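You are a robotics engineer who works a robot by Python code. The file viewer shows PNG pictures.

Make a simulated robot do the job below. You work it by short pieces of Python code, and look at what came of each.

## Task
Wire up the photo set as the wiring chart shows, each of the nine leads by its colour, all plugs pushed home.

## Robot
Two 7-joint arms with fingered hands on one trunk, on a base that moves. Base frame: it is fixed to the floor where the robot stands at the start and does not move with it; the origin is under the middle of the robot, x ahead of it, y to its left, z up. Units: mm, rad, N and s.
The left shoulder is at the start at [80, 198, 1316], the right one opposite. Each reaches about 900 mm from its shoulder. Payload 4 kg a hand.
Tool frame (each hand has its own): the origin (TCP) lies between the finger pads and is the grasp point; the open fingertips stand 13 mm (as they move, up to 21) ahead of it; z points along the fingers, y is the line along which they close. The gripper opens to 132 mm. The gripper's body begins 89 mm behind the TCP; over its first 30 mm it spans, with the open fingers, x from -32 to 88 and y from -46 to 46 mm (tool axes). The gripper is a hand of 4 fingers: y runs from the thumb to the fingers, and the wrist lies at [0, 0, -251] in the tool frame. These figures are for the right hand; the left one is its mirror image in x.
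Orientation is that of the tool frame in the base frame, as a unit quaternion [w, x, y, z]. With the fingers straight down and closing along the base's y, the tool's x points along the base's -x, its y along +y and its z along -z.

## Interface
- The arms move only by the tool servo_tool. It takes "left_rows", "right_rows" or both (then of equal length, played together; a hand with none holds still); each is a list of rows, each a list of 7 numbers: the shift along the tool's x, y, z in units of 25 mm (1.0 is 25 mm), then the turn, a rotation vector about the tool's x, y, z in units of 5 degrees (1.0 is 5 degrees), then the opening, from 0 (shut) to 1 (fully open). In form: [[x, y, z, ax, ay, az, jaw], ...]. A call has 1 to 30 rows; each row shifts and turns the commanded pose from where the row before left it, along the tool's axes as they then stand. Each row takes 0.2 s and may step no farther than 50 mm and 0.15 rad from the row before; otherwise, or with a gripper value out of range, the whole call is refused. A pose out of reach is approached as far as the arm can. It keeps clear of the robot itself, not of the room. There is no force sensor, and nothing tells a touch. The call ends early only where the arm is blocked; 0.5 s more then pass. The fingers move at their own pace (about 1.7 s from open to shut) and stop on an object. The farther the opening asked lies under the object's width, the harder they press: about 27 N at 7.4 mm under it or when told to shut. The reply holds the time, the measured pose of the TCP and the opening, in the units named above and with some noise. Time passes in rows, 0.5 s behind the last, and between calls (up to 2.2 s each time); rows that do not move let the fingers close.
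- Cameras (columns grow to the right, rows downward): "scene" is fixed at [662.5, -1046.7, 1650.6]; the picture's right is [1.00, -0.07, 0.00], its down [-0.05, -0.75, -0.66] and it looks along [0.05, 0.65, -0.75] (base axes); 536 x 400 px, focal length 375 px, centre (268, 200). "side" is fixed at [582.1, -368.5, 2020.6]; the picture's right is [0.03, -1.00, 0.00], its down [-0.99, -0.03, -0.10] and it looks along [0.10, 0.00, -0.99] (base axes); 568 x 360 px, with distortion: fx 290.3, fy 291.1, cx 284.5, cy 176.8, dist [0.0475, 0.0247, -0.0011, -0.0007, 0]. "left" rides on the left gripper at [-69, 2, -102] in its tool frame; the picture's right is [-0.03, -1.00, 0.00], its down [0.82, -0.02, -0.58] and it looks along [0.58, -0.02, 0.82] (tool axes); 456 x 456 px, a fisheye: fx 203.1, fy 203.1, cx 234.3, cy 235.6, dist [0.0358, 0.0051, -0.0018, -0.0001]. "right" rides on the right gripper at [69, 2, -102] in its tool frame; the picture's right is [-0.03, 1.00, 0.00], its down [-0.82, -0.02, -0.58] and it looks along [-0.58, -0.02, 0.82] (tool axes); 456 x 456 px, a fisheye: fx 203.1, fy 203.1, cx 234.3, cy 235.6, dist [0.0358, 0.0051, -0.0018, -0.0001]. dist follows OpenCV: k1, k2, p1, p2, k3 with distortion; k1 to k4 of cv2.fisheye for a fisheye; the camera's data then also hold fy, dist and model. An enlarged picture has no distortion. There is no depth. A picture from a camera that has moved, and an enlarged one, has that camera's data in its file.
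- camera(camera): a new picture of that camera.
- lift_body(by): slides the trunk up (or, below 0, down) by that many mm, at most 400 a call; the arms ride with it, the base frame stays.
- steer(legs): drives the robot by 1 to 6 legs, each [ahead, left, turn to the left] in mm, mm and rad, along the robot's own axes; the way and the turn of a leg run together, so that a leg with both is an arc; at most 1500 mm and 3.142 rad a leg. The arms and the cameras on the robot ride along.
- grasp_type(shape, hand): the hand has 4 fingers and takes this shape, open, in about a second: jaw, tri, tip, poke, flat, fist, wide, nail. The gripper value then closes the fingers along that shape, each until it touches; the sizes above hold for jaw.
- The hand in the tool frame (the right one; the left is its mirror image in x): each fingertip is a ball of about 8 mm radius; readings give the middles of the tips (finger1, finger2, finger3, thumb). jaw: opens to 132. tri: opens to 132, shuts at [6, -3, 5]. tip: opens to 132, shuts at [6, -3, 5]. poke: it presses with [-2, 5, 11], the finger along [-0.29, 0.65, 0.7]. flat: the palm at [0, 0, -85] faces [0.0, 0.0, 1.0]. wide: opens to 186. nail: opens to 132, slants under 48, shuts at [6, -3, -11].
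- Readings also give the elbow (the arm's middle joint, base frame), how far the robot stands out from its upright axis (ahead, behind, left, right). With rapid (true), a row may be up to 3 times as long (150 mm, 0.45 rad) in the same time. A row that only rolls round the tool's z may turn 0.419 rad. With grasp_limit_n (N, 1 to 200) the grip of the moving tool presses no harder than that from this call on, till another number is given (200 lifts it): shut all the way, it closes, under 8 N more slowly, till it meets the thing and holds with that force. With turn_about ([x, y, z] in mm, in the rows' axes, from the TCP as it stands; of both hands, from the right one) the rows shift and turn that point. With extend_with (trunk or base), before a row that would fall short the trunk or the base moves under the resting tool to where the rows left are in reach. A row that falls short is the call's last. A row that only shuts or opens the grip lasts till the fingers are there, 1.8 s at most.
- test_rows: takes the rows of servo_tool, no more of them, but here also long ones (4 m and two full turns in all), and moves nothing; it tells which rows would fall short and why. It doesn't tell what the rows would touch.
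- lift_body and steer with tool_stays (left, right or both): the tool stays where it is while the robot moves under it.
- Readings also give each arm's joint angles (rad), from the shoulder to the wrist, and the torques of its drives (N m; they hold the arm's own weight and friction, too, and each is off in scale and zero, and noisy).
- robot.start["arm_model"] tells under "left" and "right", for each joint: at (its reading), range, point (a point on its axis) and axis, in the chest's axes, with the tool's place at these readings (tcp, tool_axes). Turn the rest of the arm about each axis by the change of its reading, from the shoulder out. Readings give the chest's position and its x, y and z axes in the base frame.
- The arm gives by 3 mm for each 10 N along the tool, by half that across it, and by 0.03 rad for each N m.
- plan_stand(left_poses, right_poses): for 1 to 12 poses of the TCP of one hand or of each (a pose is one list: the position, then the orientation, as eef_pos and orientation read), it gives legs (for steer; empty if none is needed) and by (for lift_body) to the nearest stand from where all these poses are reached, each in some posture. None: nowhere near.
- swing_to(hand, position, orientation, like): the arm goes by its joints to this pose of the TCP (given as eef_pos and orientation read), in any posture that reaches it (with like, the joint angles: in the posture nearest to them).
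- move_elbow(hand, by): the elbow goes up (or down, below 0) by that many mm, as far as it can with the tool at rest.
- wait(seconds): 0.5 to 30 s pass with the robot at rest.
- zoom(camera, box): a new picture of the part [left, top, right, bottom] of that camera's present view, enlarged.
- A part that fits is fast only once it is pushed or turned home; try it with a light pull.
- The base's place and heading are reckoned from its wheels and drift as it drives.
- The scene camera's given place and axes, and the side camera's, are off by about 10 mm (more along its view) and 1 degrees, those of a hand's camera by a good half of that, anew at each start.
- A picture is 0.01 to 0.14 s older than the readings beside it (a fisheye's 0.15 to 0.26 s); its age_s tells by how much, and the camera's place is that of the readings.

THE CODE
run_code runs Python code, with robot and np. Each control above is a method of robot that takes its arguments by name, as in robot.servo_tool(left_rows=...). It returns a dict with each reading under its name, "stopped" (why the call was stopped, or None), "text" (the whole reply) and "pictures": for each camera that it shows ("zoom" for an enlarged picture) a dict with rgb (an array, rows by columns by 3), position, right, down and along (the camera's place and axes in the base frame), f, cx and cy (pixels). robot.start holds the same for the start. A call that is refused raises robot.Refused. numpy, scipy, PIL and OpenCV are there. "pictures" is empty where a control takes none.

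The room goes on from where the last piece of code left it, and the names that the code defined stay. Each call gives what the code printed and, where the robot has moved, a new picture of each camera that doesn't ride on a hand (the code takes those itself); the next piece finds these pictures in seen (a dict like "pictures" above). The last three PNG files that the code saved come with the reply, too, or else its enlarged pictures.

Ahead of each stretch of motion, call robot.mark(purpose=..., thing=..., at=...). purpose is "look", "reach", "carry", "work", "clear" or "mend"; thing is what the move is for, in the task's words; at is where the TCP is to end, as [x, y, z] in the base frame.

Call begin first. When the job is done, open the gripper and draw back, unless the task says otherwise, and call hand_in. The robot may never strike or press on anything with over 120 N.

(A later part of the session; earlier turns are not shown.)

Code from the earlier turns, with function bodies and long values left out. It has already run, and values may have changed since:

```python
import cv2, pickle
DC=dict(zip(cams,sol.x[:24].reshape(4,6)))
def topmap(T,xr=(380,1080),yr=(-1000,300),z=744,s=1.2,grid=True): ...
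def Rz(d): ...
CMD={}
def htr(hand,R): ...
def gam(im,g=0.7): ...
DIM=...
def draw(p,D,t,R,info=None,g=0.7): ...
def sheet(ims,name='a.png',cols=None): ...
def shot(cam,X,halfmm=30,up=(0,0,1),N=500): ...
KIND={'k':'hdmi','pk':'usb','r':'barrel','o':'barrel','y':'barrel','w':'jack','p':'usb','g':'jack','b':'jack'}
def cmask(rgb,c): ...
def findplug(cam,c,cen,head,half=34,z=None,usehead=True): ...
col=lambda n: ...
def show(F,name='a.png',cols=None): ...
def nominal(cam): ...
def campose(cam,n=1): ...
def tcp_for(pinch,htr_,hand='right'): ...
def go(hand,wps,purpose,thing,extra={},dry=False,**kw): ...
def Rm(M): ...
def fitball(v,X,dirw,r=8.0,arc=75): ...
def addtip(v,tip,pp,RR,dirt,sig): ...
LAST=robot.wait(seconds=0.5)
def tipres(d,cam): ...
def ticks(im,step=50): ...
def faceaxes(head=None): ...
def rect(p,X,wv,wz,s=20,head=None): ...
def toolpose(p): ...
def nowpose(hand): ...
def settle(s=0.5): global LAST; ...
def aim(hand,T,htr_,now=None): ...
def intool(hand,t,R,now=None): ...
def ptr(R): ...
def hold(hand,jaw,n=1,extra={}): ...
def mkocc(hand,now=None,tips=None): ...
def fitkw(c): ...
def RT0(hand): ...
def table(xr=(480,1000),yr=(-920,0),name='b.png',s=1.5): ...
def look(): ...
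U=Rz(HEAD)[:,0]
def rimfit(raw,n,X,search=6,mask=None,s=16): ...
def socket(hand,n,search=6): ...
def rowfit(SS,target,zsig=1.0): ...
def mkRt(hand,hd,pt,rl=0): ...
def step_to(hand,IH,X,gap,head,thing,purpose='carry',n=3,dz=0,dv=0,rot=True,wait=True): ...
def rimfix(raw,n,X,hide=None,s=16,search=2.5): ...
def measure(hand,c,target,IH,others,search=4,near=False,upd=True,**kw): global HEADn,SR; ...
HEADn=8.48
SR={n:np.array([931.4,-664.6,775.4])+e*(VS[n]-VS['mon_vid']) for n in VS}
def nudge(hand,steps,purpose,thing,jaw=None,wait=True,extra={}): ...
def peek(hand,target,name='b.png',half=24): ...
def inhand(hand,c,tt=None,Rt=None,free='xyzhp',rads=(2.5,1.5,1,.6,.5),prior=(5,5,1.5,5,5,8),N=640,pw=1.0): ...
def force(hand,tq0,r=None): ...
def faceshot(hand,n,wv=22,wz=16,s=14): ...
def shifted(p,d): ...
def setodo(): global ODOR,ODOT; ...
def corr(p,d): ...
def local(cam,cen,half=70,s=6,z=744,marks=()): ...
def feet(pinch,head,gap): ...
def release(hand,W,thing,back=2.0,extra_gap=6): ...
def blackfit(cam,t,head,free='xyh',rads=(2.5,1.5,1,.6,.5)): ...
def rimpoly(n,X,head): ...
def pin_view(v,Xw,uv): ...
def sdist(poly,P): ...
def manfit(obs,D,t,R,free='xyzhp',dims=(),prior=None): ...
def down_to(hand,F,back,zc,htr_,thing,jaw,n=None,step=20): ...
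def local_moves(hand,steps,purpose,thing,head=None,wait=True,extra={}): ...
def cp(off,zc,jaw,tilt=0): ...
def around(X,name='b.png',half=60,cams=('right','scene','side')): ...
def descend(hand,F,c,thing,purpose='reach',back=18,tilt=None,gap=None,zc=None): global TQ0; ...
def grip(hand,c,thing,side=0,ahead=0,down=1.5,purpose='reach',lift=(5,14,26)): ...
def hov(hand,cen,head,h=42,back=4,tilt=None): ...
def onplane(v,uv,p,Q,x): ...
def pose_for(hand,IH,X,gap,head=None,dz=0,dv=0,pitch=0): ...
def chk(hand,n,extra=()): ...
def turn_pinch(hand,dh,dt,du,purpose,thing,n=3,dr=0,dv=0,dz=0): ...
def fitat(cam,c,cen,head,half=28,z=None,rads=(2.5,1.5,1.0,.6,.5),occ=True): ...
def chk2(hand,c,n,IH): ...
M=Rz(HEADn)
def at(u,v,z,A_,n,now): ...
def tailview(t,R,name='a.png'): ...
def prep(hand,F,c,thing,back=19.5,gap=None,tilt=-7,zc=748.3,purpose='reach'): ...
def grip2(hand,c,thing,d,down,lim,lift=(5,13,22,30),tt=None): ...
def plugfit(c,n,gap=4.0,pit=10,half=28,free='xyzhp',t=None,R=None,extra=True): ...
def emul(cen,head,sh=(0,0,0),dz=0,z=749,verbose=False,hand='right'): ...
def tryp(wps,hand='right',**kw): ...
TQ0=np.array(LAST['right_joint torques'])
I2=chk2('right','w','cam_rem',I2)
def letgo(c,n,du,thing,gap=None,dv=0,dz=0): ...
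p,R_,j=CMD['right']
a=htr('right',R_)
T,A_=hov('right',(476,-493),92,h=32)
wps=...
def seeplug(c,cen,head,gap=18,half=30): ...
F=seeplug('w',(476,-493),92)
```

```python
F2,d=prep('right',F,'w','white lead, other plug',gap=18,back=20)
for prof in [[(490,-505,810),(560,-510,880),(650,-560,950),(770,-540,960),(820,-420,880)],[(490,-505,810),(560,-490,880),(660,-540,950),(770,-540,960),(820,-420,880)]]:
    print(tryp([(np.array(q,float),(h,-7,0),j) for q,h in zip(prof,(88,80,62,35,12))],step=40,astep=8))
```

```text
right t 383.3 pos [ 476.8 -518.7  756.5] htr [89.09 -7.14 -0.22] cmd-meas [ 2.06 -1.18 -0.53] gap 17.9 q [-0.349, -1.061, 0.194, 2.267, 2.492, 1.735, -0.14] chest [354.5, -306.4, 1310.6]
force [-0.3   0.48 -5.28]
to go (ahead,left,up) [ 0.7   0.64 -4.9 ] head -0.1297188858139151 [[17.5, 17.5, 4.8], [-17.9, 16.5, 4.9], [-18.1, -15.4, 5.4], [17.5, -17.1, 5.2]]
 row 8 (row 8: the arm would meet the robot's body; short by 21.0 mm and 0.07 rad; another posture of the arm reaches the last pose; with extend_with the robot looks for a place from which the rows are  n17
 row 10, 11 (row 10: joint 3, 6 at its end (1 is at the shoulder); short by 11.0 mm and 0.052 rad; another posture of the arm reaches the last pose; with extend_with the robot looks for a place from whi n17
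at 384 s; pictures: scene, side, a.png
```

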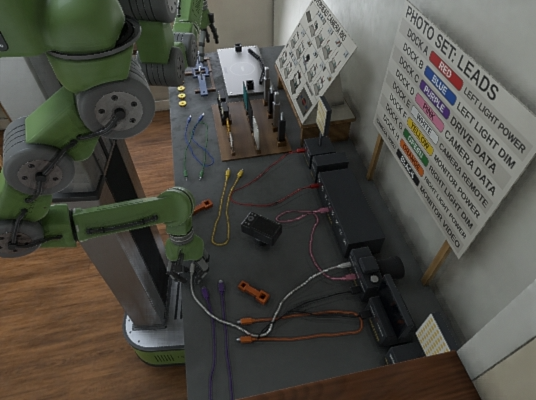

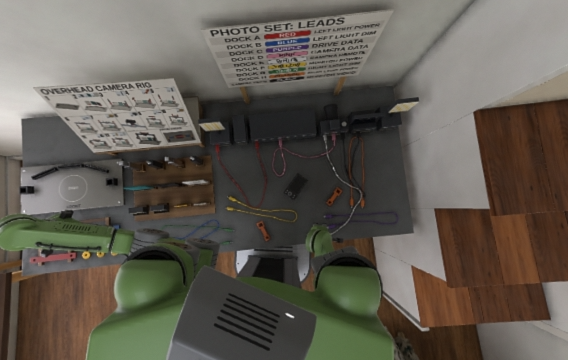

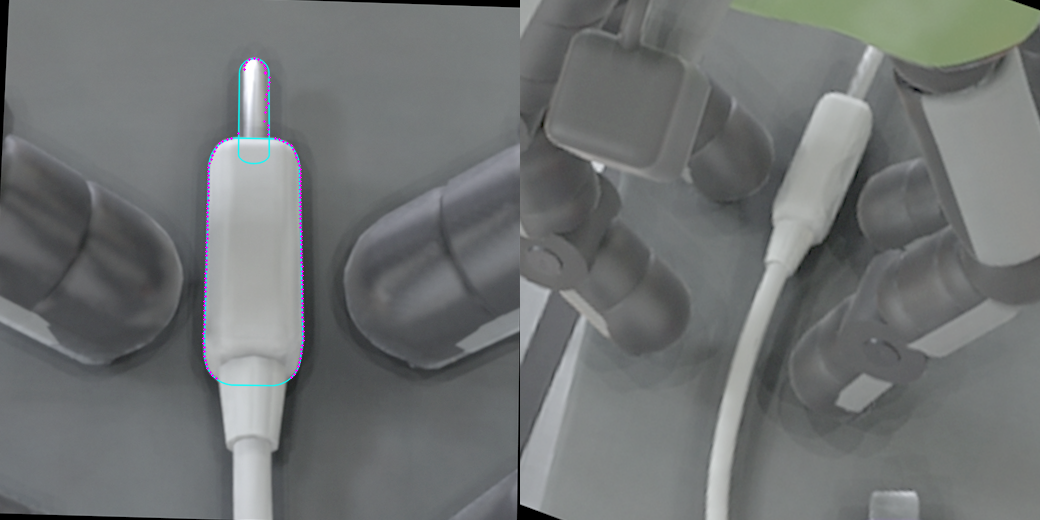

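```python
IH=grip2('right','w','white lead, other plug',d,0.6,17)
T2,A2=pose_for('right',IH,SR['E'],17); print(T2,A2)
for prof in [[(500,-505,820),(565,-490,880),(660,-530,930),(770,-540,930),(815,-425,870)],[(500,-500,820),(565,-475,880),(660,-510,930),(770,-530,930),(815,-425,870)]]:
    wps=[(np.array(q,float),(h,-7,0),0) for q,h in zip(prof,(88,80,62,35,12))]+[(T2+[-6,-4,22],A2,0),(T2,A2,0)]; s=tryp(wps,step=34,astep=7.5); print(s)
    if s[:2]=='ok': break
```

```text
right t 385.1 pos [ 478.1 -517.3  756.6] htr [88.94 -6.98 -0.06] cmd-meas [ 0.13 -1.87 -1.23] gap 17.4 q [-0.365, -1.061, 0.192, 2.267, 2.494, 1.737, -0.122] chest [354.5, -306.9, 1310.6]
force [ 0.35  2.26 -9.43]
right t 386.6 pos [ 478.6 -517.5  756.1] htr [89.09 -7.14 -0.22] cmd-meas [-0.37 -1.67 -0.73] gap 0.2 q [-0.354, -1.061, 0.192, 2.267, 2.496, 1.73, -0.131] chest [354.7, -306.4, 1310.5]
force [-0.22 -0.   -5.77] [[18.1, 6.2, 3.5], [-17.7, 10.2, 5.3], [-18.2, -9.6, 5.5], [18.2, -2.7, 3.7]]
right t 388.4 pos [ 476.2 -518.2  784.4] htr [89.02 -7.05 -0.14] cmd-meas [ 2.03 -0.97  0.97] gap 0.2 q [-0.363, -1.112, 0.234, 2.342, 2.452, 1.826, -0.175] chest [354.7, -306.7, 1310.5]
[[18.1, 6.2, 3.5], [-17.7, 10.2, 5.3], [-18.2, -9.6, 5.5], [18.2, -2.7, 3.7]]
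in hand [-37.75   0.59   6.99] hpr [ 0.41  6.23 -0.04] sd [0.51 0.06 0.64 0.3  1.09] rms 0.098 88
[ 819.19 -372.91  786.42] [ 8.05 -6.23 -0.  ]
ok n20
at 388 s; pictures: scene, side, a.png
```

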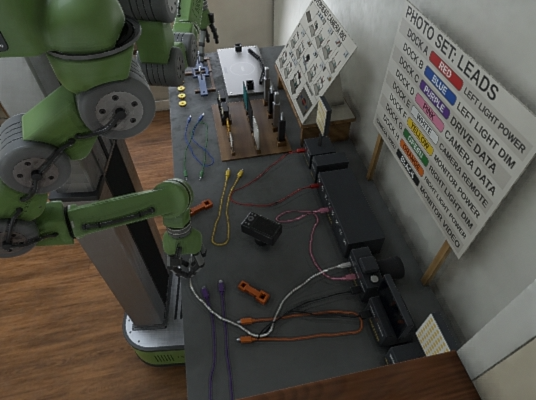

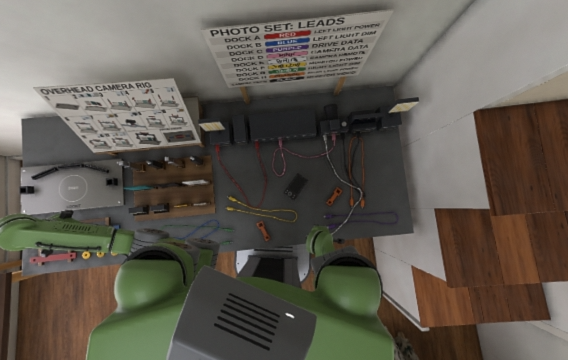

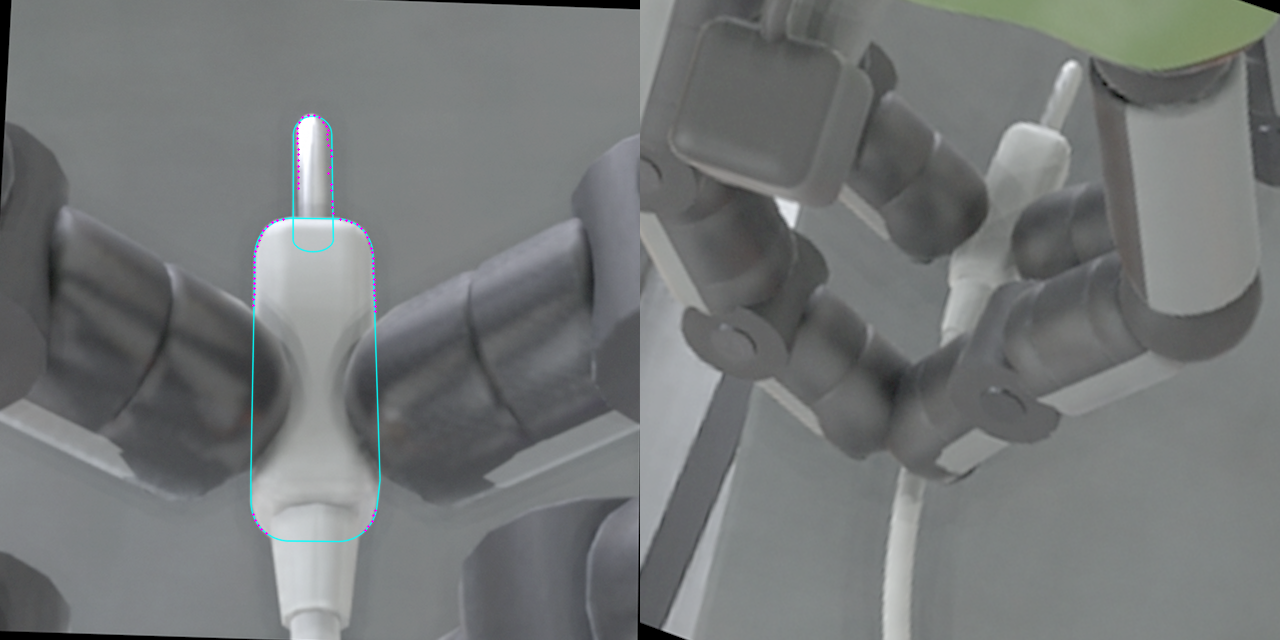

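```python
go('right',wps[:4],'carry','white lead plug to dock E',step=34)
sheet([gam(shot('scene',(700,-570,790),190,(0,0,1),N=900)['rgb'],0.55)],'a.png')
```

```text
right t 392.1 pos [ 770.7 -538.   932. ] htr [34.97 -6.92 -0.22] cmd-meas [-0.7 -2.  -2. ] gap 0.2 q [0.063, -0.581, 1.504, 1.047, 1.744, 2.878, -0.44] chest [355.2, -305.7, 1309.4]
at 392 s; pictures: scene, side, a.png
```

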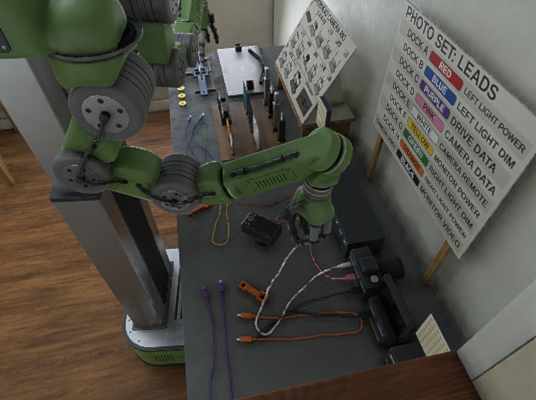

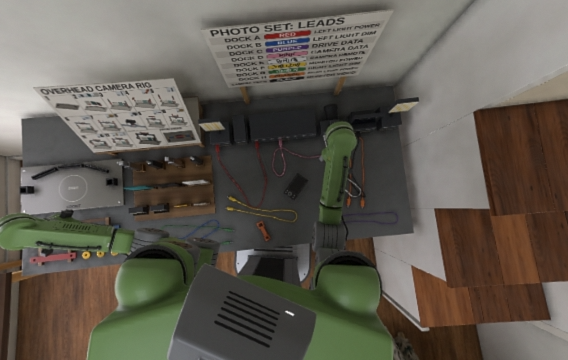

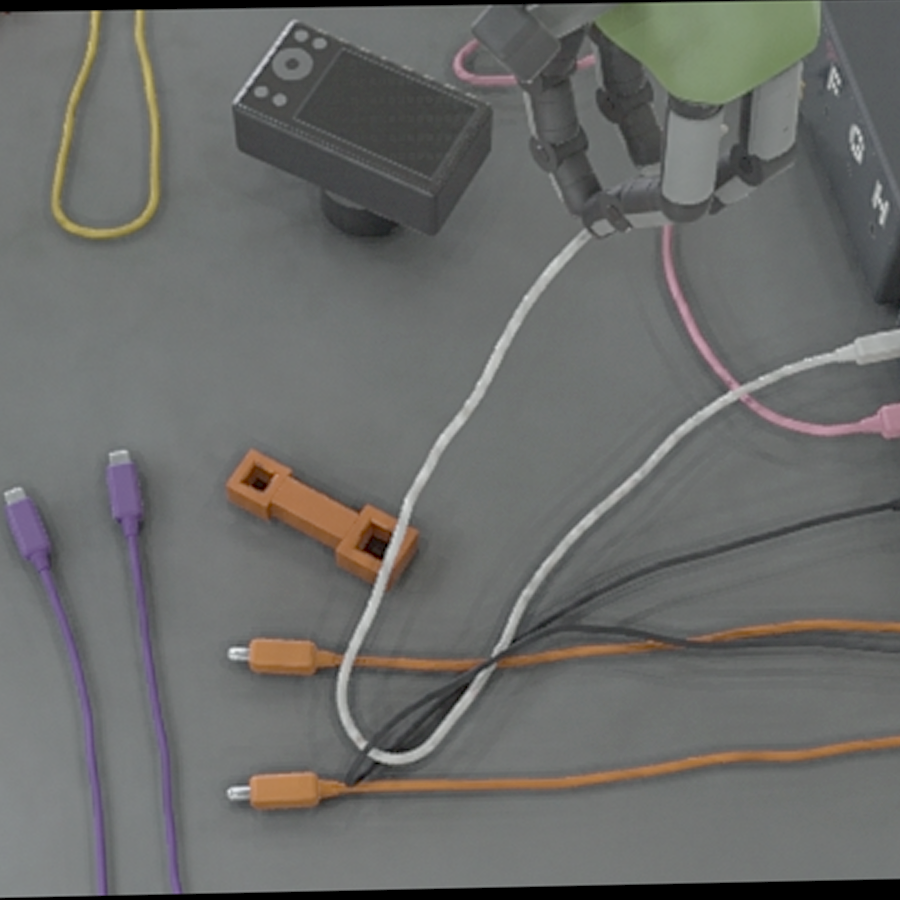

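```python
wps=[(np.array([825,-480,925.]),(22,-7,0),0),(np.array([822,-395,865.]),(10,-7,0),0),(T2+[-3,-2,22],A2,0),(T2,A2,0)]
go('right',wps,'carry','white lead plug to dock E',step=30); settle()
IH=measure('right','w','E',IH,['H','G','F','C','B','drive','mon_pow'],rads=(1.2,.7,.5,.4),prior=(5,5,1,5,2,4),pw=0.01)
sheet([gam(shot('scene',(720,-520,760),210,(0,0,1),N=900)['rgb'],0.55)],'b.png')
```

```text
right t 395.4 pos [ 817.  -372.7  789.6] htr [ 8.14 -6.11 -0.26] cmd-meas [ 2.19 -0.21 -3.18] gap 0.2 q [-0.307, -0.084, 0.768, 1.005, 2.351, 2.25, 0.944] chest [356.5, -305.8, 1314.5]
in hand [-37.6    0.56   6.72] hpr [ 0.27  6.37 -0.03] sd [0.5  0.08 0.56 0.37 1.68] rms 0.033 96
[('E', 0.93, [5.82, 5.79]), ('F', 0.94, [7.7, 7.74]), ('drive', 0.97, [11.09, 5.24])]
row [ 886.98 -362.47  774.57] head 8.55 roll -0.0 sd [0.39 0.05 0.38 0.15 0.12] res [0.1, 0.2, 0.0]
socket-tip (u,v,z) [19.85 -2.92 -3.08] plug hpr [-0.12  0.26 -0.27] hand [ 8.13 -6.11 -0.27]
at 396 s; pictures: scene, side, a.png, b.png
```

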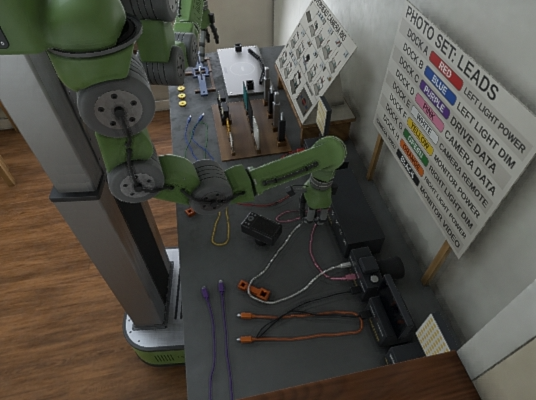

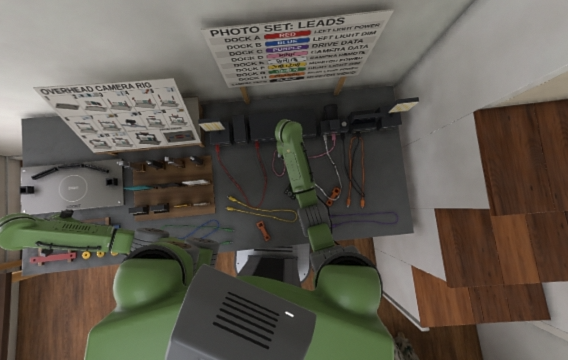

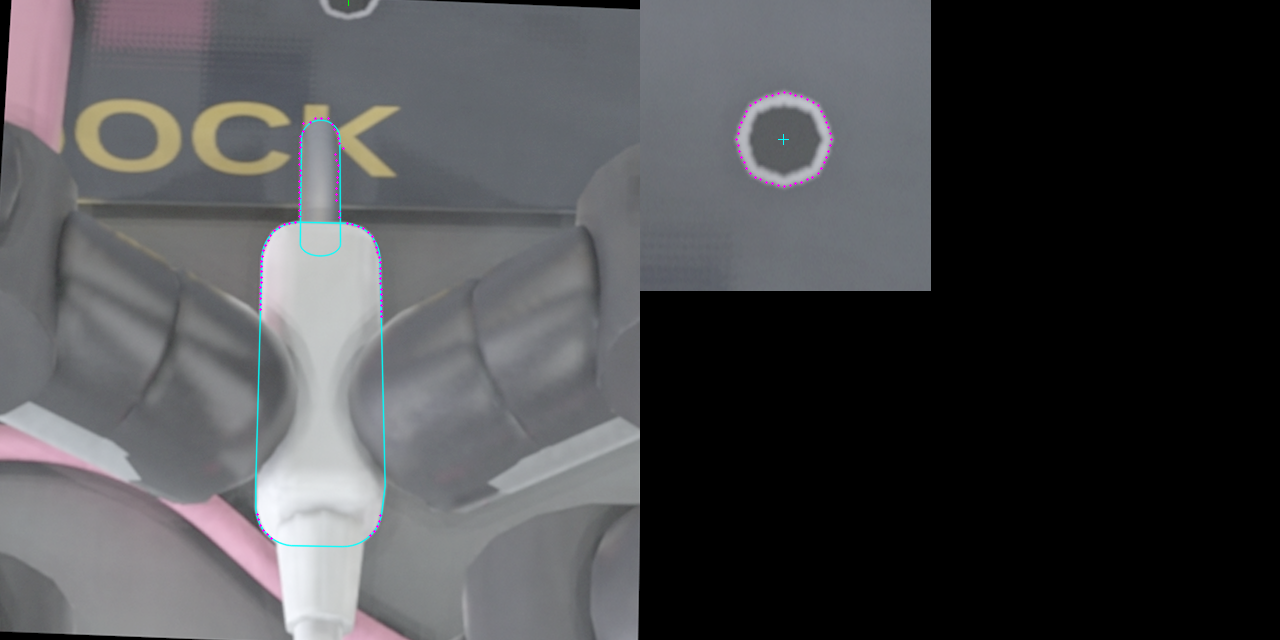

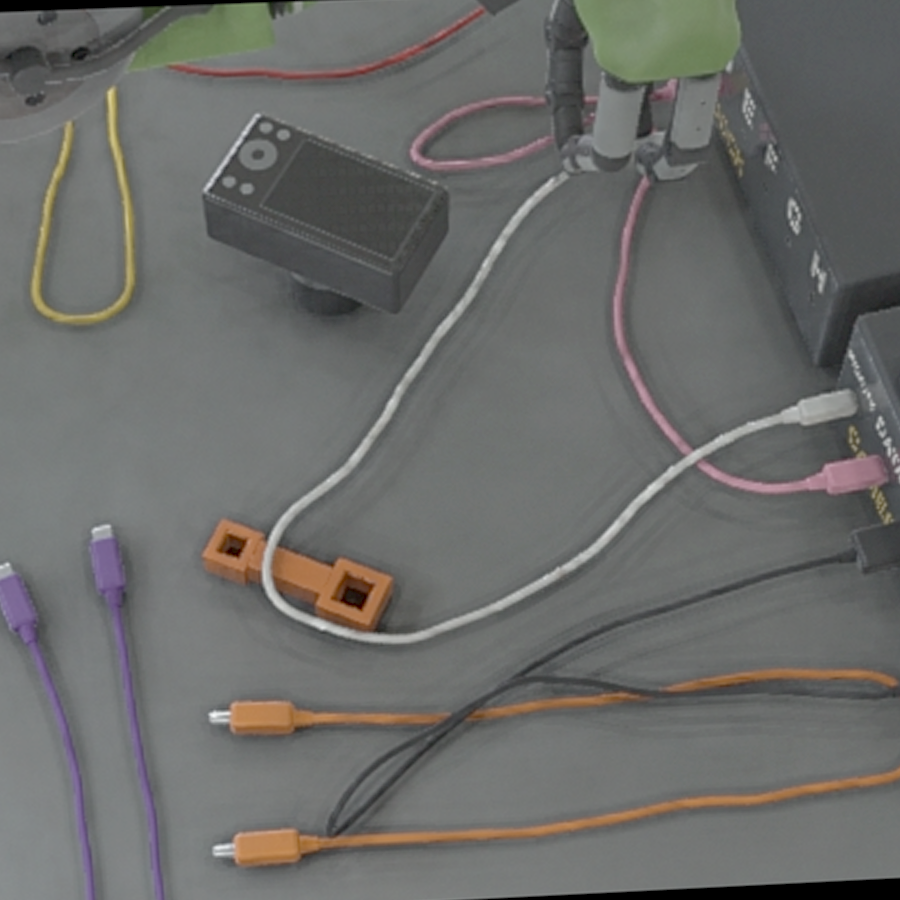

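```python
def spanner(cen=(645,-576),name=None):
    v=shot('scene',(cen[0],cen[1],750),70,(0,0,1),N=16); im=topmap([corr(v['raw'],DC['scene'])],(cen[0]-60,cen[0]+60),(cen[1]-60,cen[1]+60),752,4,grid=False)
    hsv=cv2.cvtColor(im,cv2.COLOR_RGB2HSV); m=(hsv[...,0]<16)&(hsv[...,0]>4)&(hsv[...,1]>120)
    ys,xs=np.nonzero(m); X=np.c_[cen[0]+60-ys/4,cen[1]+60-xs/4]; c=X.mean(0); w,V=np.linalg.eigh(np.cov((X-c).T)); d=V[:,1]*np.sign(V[0,1])
    print('spanner',c,np.degrees(np.arctan2(d[1],d[0])),len(X)); return im
im=spanner()
step_to('right',IH,SR['E'],3.0,HEADn,'white lead plug to dock E')
IH=measure('right','w','E',IH,['H','G','F','C','B','drive','mon_pow'],near=True,rads=(.7,.5,.4),prior=(5,5,1,5,2,4),pw=0.01)
sheet([gam(im,0.6),gam(spanner(),0.6)],'b.png')
```

```text
spanner [ 645.73 -574.97] -28.948030107123312 32310
moved by [17.17 -0.53 -2.86] to htr [ 8.2  -6.49  0.27]
in hand [-37.53   0.56   6.64] hpr [ 0.28  6.44 -0.03] sd [0.5  0.08 0.56 0.38 1.69] rms 0.039 93
[('E', 1, [5.84, 5.95]), ('drive', 0.96, [11.3, 5.35])]
row [ 885.69 -361.68  775.03] head 8.41 roll 0.01 sd [0.55 0.08 0.61 0.18 0.17] res [0.0, 0.0]
socket-tip (u,v,z) [ 0.39 -0.07  0.92] plug hpr [-0.03  0.3  -0.18] hand [ 8.08 -6.14 -0.18]
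spanner [ 644.44 -568.43] -24.542919190343845 31122
at 397 s; pictures: scene, side, a.png, b.png
```

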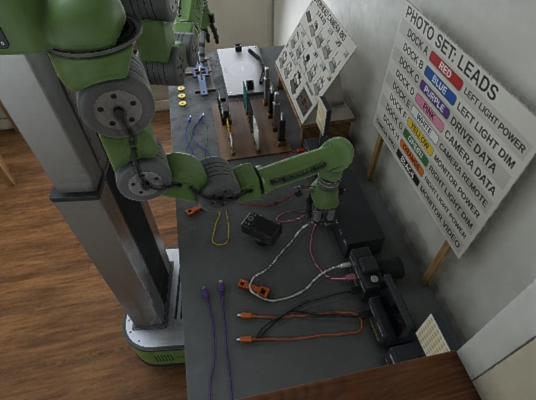

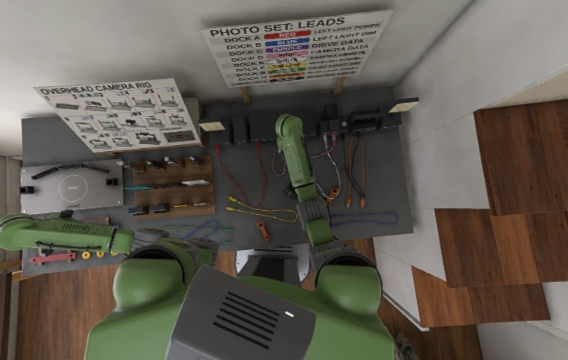

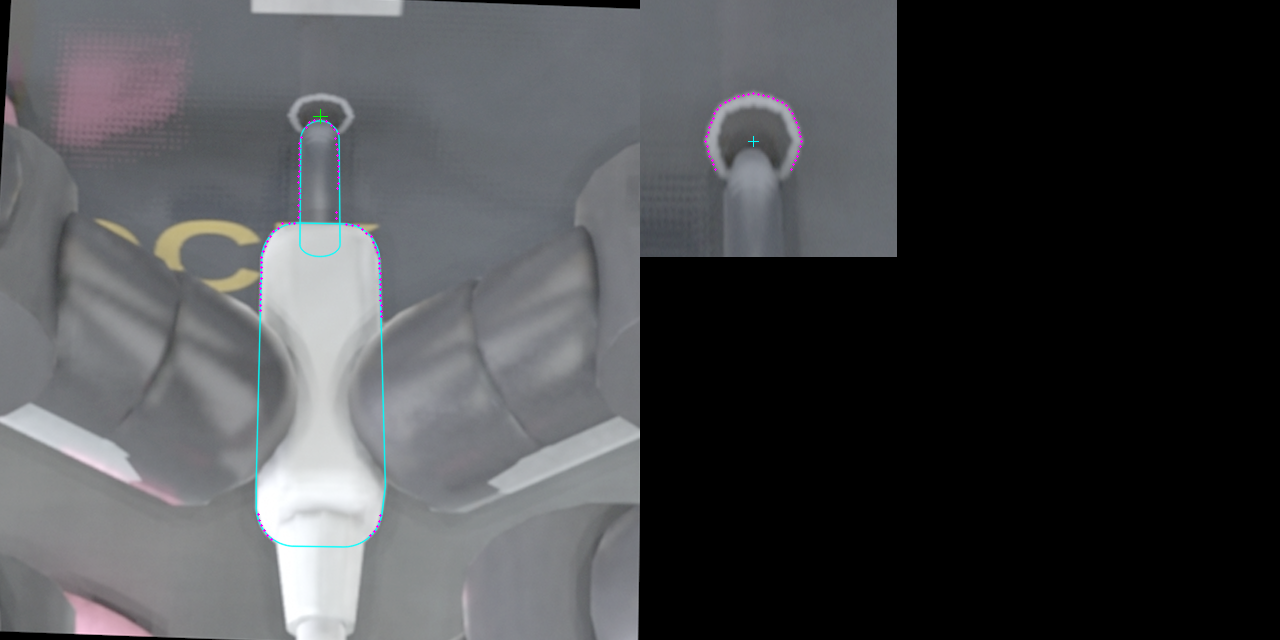

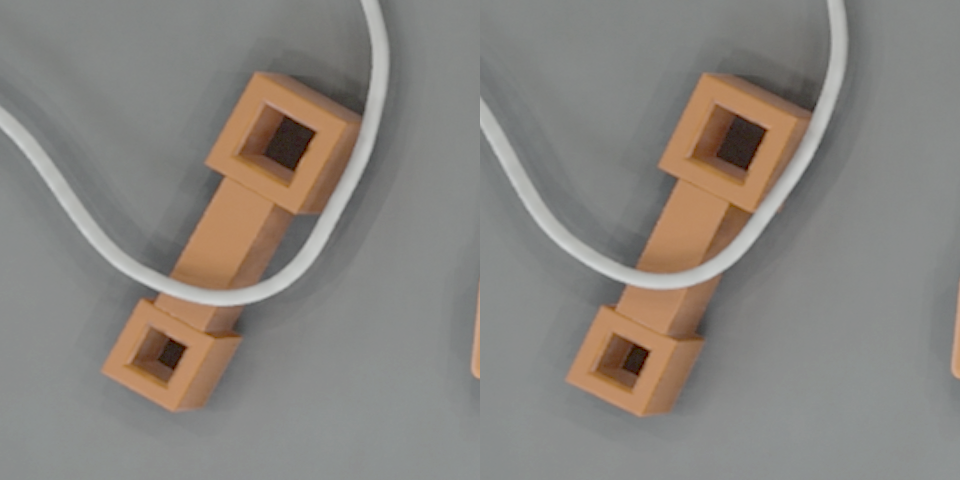

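```python
TQ0=np.array(LAST['right_joint torques'])
nudge('right',[(2,0,0.3),(4,0,0.3),(6,0,0.3)],'work','white lead plug into dock E')
I2=chk2('right','w','E',IH)
```

```text
right t 398.8 pos [ 841.9 -371.5  785. ] htr [ 8.03 -6.22 -0.14] cmd-meas [ 0.39 -1.07 -1.14] gap 0.2 q [-0.291, 0.03, 0.696, 0.929, 2.382, 2.197, 0.962] chest [354.5, -305.1, 1314.9]
torq [-0.83, 13.14, 11.52, 5.25, -0.07, -0.32, -0.03] tips [[18.1, 6.2, 3.5], [-17.7, 10.2, 5.3], [-18.2, -9.6, 5.5], [18.2, -2.7, 3.7]]
force [ 3.97  0.34 -2.24]
in hand [-37.04   0.76   5.55] hpr [ 0.72  8.07 -0.08] sd [0.72 0.08 0.73 0.4  3.12] rms 0.041 86
socket-body [10.13  1.52 -0.63] plug hpr [ 0.41  1.8  -0.29]
at 399 s; pictures: scene, side, a.png
```

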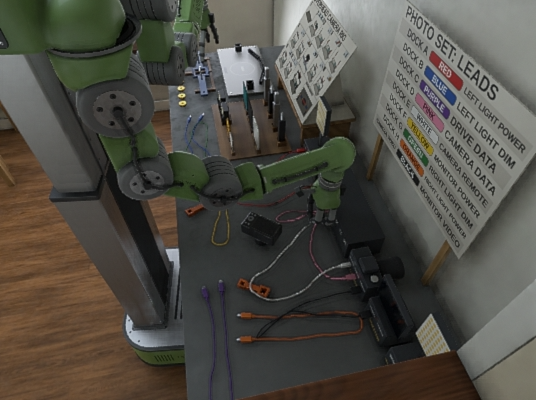

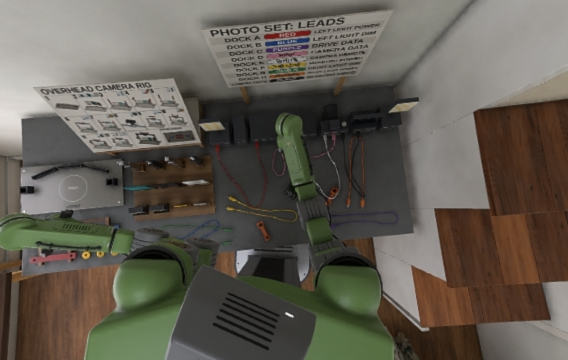

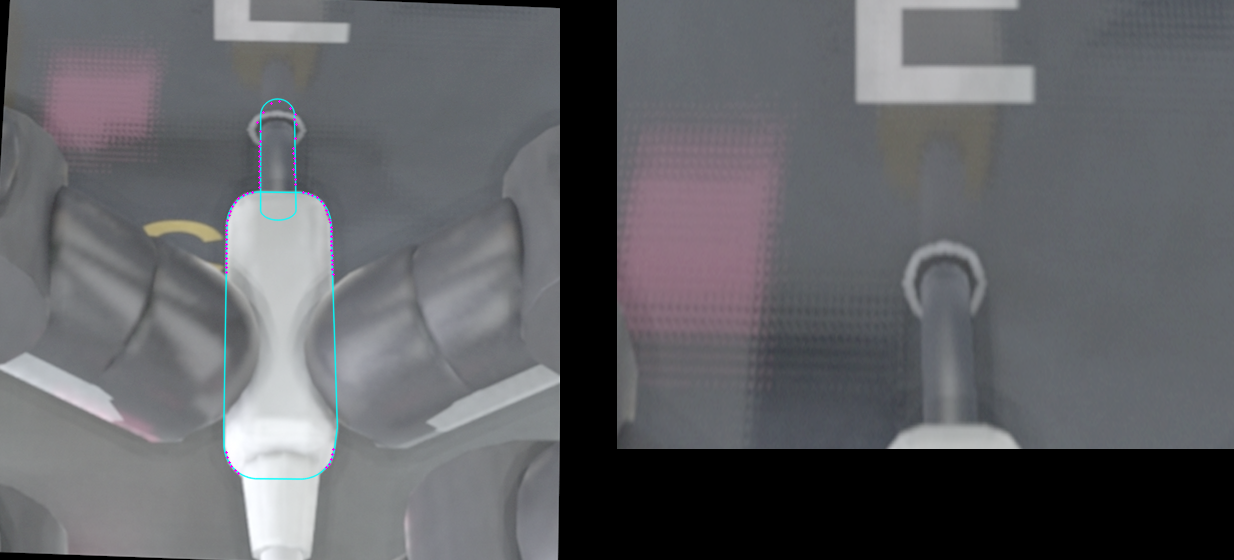

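```python
nudge('right',[(2.5,0.1,0.6),(5,0.1,0.9),(7.5,0.1,0.9),(10,0.1,0.9),(12.5,0.1,0.9),(14.5,0.1,0.9),(15.7,0.1,0.9)],'work','white lead plug into dock E',extra=dict(grasp_limit_n=19))
I2=chk2('right','w','E',I2); im=spanner()
```

```text
right t 401.0 pos [ 851.8 -370.4  785.9] htr [ 8.03 -6.56 -0.11] cmd-meas [ 6.01  0.23 -1.14] gap 0.2 q [-0.288, 0.094, 0.663, 0.883, 2.393, 2.183, 0.969] chest [352.8, -305.2, 1314.5]
torq [0.1, 18.38, 14.38, 6.92, -0.34, -2.1, 0.15] tips [[18.1, 6.2, 3.5], [-17.7, 10.2, 5.3], [-16.7, -9.2, 4.8], [18.2, -2.7, 3.7]]
force [14.21  0.71 -4.61]
in hand [-36.1    0.62   5.96] hpr [ 0.41  7.2  -0.04] sd [0.72 0.08 0.73 0.34 2.93] rms 0.04 66
socket-body [ 0.68  0.97 -0.66] plug hpr [-0.06  0.65 -0.17]
spanner [ 645.72 -560.98] -21.418005004915695 31468
at 401 s; pictures: scene, side, a.png
```

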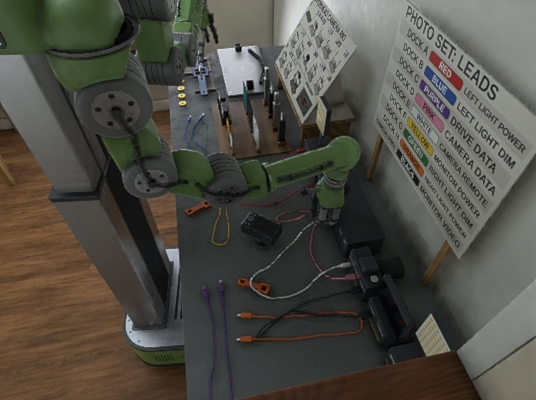

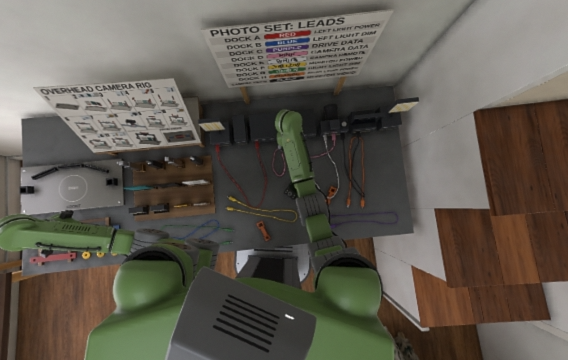

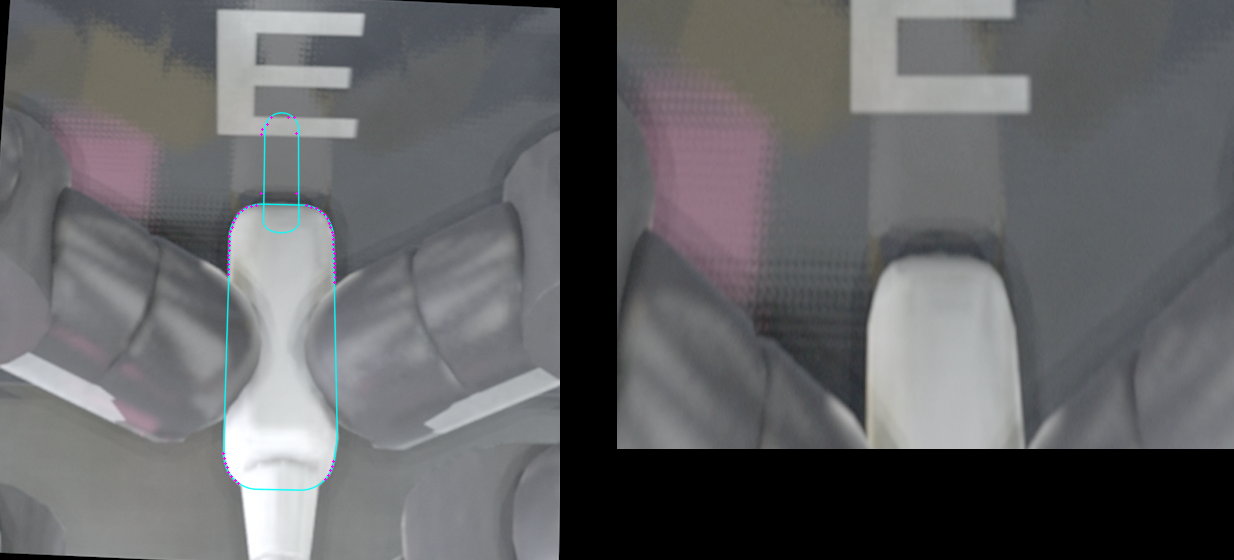

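```python
nudge('right',[(1,0,0.5),(2,0,0.9)],'work','white lead plug into dock E')
I2=chk2('right','w','E',I2)
```

```text
right t 402.1 pos [ 852.4 -369.1  786.3] htr [ 7.93 -6.67  0.  ] cmd-meas [ 7.39 -0.78 -0.64] gap 0.2 q [-0.286, 0.103, 0.66, 0.874, 2.393, 2.187, 0.965] chest [352.4, -305.1, 1314.5]
torq [0.91, 19.55, 16.0, 7.18, -0.69, -2.63, -0.03] tips [[18.1, 6.2, 3.5], [-17.7, 10.2, 5.3], [-16.7, -9.2, 4.8], [18.2, -2.7, 3.7]]
force [16.26 -0.51 -4.34]
in hand [-35.32   0.69   6.68] hpr [ 0.43  5.34 -0.05] sd [0.74 0.09 0.73 0.31 2.72] rms 0.048 60
socket-body [-0.56  1.72 -1.47] plug hpr [ 0.08 -1.38 -0.09]
at 402 s; pictures: scene, side, a.png
```

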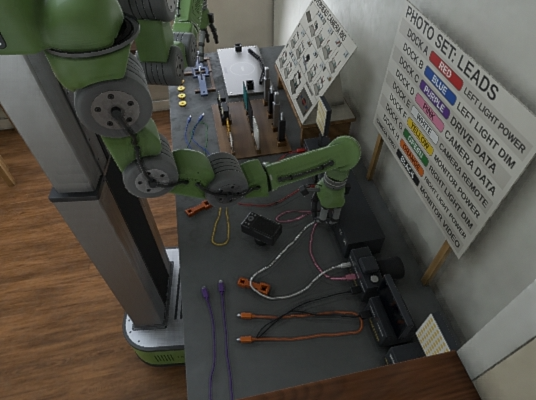

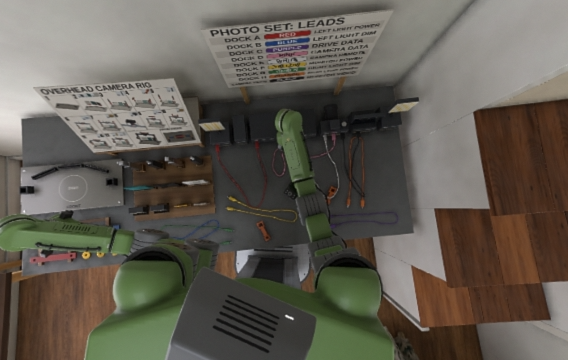

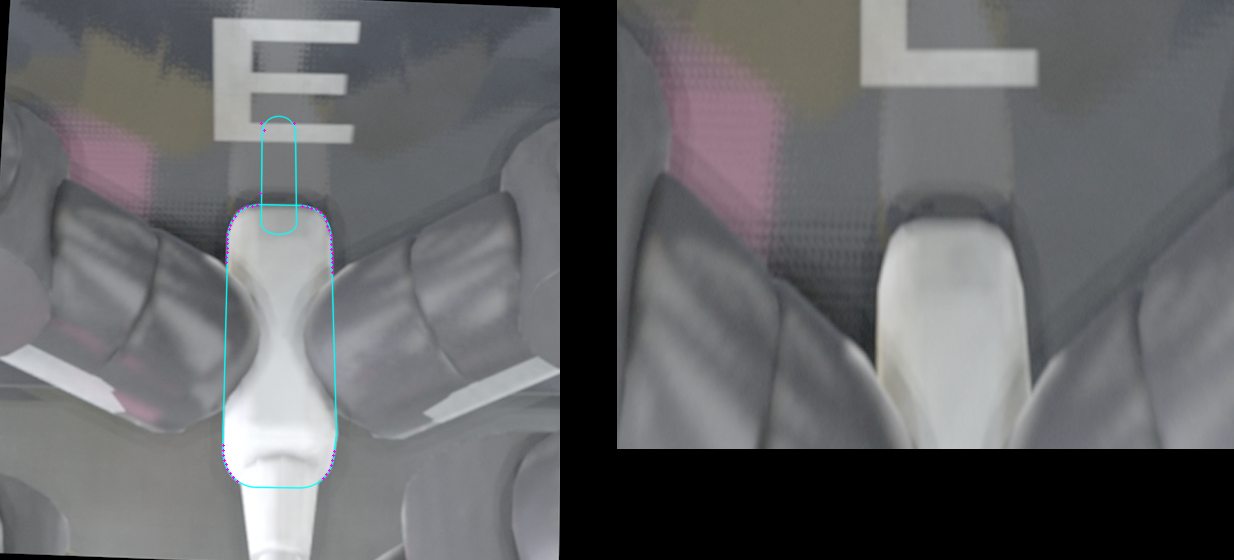

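```python
def pull_letgo(c,n,f,thing,dz=0,dv=0,gap=None):
    b=f/1.9+2.0
    nudge('right',[(-b*k,dv*k,dz*k) for k in (0.35,0.7,1)],'work',thing+', light pull'); F_=force('right',TQ0); print('pull',F_); im=faceshot('right',n)
    if F_[0]>-1.5: sheet([im],'a.png'); print('no resistance felt'); return
    j=(gap or DIM[KIND[c]]['W']+4.5)/132; du=-F_[0]/1.9+0.3
    nudge('right',[(du,0,0),(du,0,0),(du,0,0,j),(du,0,0,j),(du,0,0,j)],'clear',thing); print('force',force('right',TQ0))
    v=shot('right',SR[n]-Rz(HEADn)[:,0]*30,48,U,N=560); sheet([im,faceshot('right',n),gam(v['rgb'],0.5)],'a.png')
pull_letgo('w','E',16.3,'white lead plug in dock E',dz=-0.6)
table(xr=(510,990),yr=(-900,-380),s=2.2)
```

```text
right t 403.5 pos [ 850.2 -369.6  786.8] htr [ 7.92 -5.87 -0.17] cmd-meas [-0.88 -1.83 -1.74] gap 0.2 q [-0.291, 0.066, 0.677, 0.909, 2.388, 2.185, 0.969] chest [357.4, -305.2, 1314.2]
torq [-1.82, 10.19, 9.77, 3.58, 0.39, 0.98, -0.11] tips [[18.1, 6.2, 3.5], [-17.7, 10.2, 5.3], [-16.7, -9.2, 4.8], [18.2, -2.7, 3.7]]
pull [-2.52  1.25 -1.65]
right t 405.7 pos [ 851.6 -369.7  785.5] htr [ 8.03 -6.1  -0.15] cmd-meas [-0.67 -1.49 -0.44] gap 14.2 q [-0.29, 0.072, 0.675, 0.904, 2.389, 2.187, 0.965] chest [356.8, -305.4, 1314.2]
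torq [-0.9, 12.41, 11.36, 4.1, 0.23, 0.51, -0.27] tips [[18.3, 15.2, 5.4], [-18.1, 14.7, 4.7], [-18.5, -14.7, 5.2], [18.1, -15.2, 5.6]]
force [-0.04  0.71 -0.83]
at 406 s; pictures: scene, side, a.png, b.png
```

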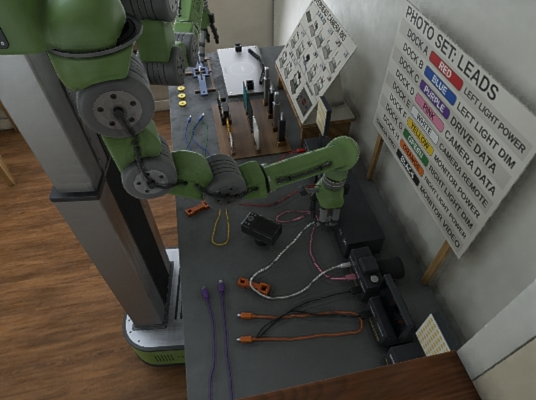

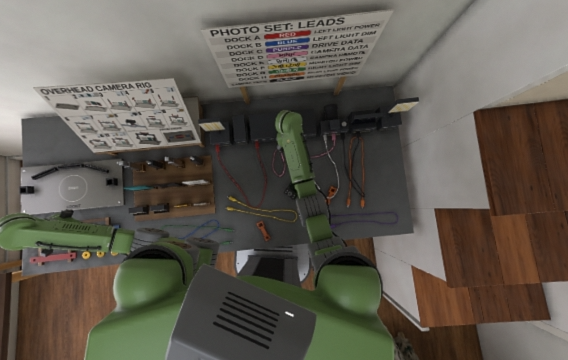

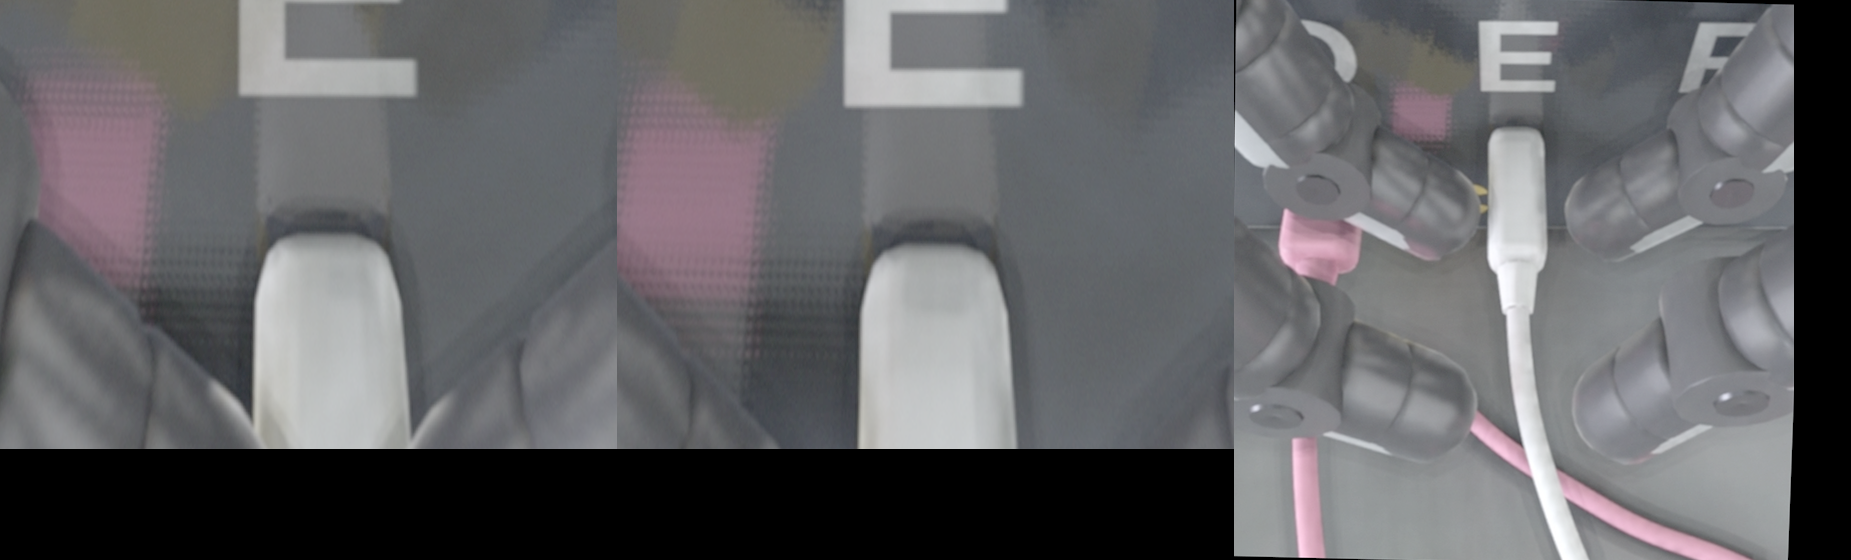

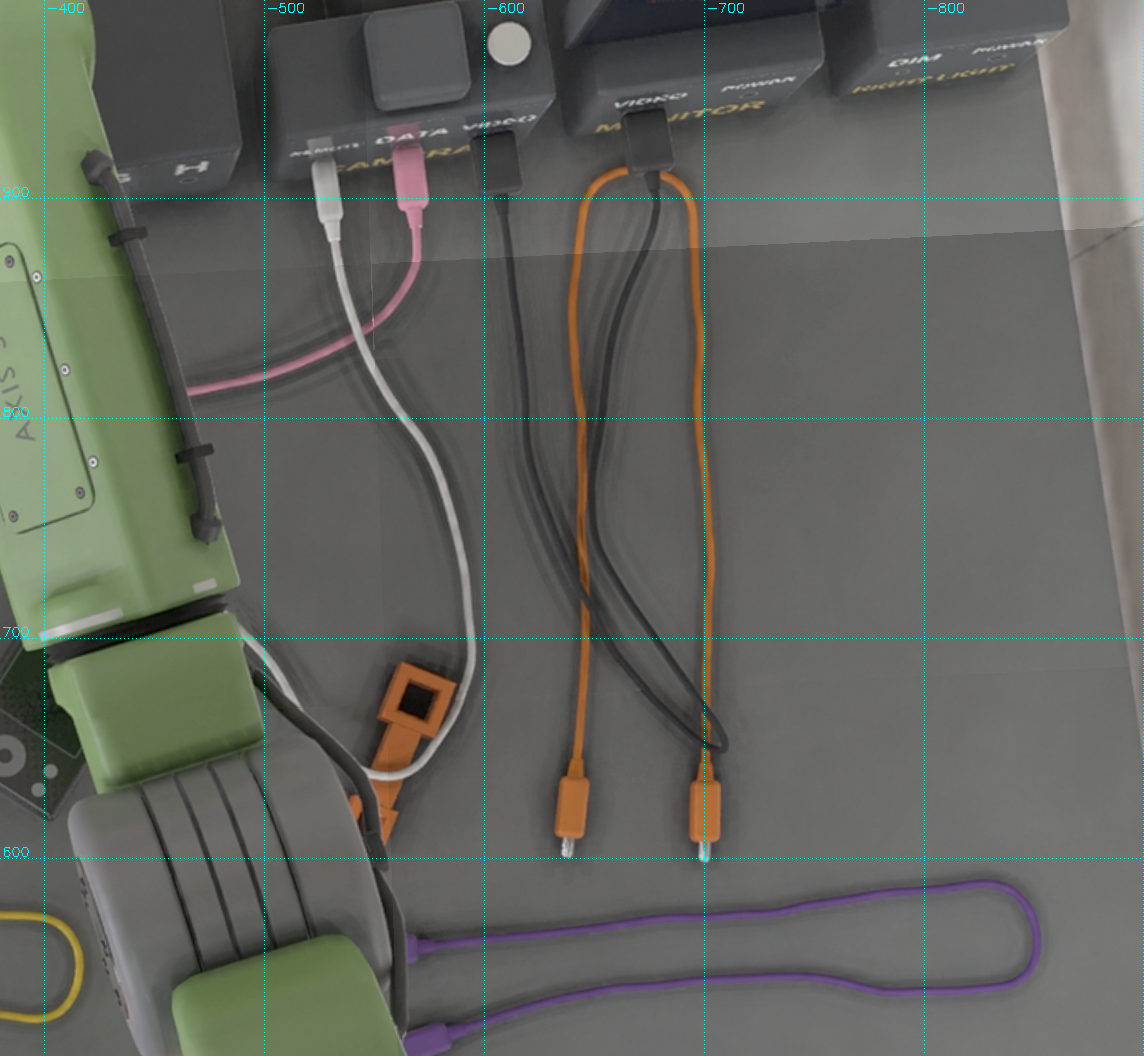

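```python
p,R_,j=CMD['right']; a=htr('right',R_)
T,A_=hov('right',(623,-639),176,h=34)
wps=[(p+M@[-1,0,14],a,j),(p+M@[-6,-2,33],a,j),(np.array([785,-500,850.]),(70,-7,0),j),(np.array([700,-610,835.]),(140,-6.5,0),21/132),(T+[10,3,14],(172,-6,0),21/132),(T,A_,21/132)]
go('right',wps,'reach','orange lead plug',astep=8); settle()
F=seeplug('o',(623,-639),176,21)
```

```text
STOPPED stopped in row 16 (right hand): the arm was blocked (arm near the robot's body); the commanded pose is now the measured one
t: 409.8
left_eef_pos: [496.7, 324.0, 959.3]
left_orientation: [0.002, 0.986, -0.167, 0.001]
left_finger_gap: 131.7
left_shape: jaw
left_fingertips: [[-18.3, 74.3, 4.9], [17.6, 73.8, 5.1], [18.3, -74.0, 4.9], [-17.0, -73.9, 5.5]]
left_joint angles: [1.414, -0.101, 1.216, 0.93, 1.902, 2.805, -1.433]
left_joint torques: [-0.18, 12.67, 13.94, 5.57, 0.06, -0.18, 0.07]
left_elbow: [451.9, 37.4, 1106.2]
right_eef_pos: [743.8, -560.6, 847.5]
right_orientation: [0.036, 0.794, -0.605, 0.049]
right_finger_gap: 19.0
right_shape: jaw
right_fingertips: [[18.3, 18.3, 5.1], [-18.0, 18.4, 5.2], [-18.5, -18.3, 6.3], [18.2, -18.1, 5.3]]
right_joint angles: [0.106, -0.829, 1.363, 1.232, 2.293, 2.129, -1.115]
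right_joint torques: [-0.85, 3.87, 11.14, 4.17, -0.11, 0.21, -0.05]
right_elbow: [429.6, -500.6, 1072.6]
right joints allow a turn about the tool's z of: [4.538, -1.396]
trunk travel left (down, up): [-723.0, 117.0]
robot x, y, heading: [352.8, -307.6, 0.014]
stands out: [450.0, 275.0, 717.0, 337.0]
chest position: [355.3, -306.3, 1313.4]
chest axes: [[0.9999, 0.0127, -0.0009], [-0.0127, 0.9999, -0.001], [0.0009, 0.0011, 1.0]]
stopped in row 16 (right hand): the arm was blocked (arm near the robot's body); the commanded pose is now the measured one
right t 409.8 pos [ 743.8 -560.6  847.5] htr [105.38  -6.97  -0.12] cmd-meas [0. 0. 0.] gap 19.0 q [0.106, -0.829, 1.363, 1.232, 2.293, 2.129, -1.115] chest [355.3, -306.3, 1313.4]
[ 624.24 -640.27  746.  ] 173.96613669014067 0.06685127552698426
at 410 s; pictures: scene, side, a.png
```

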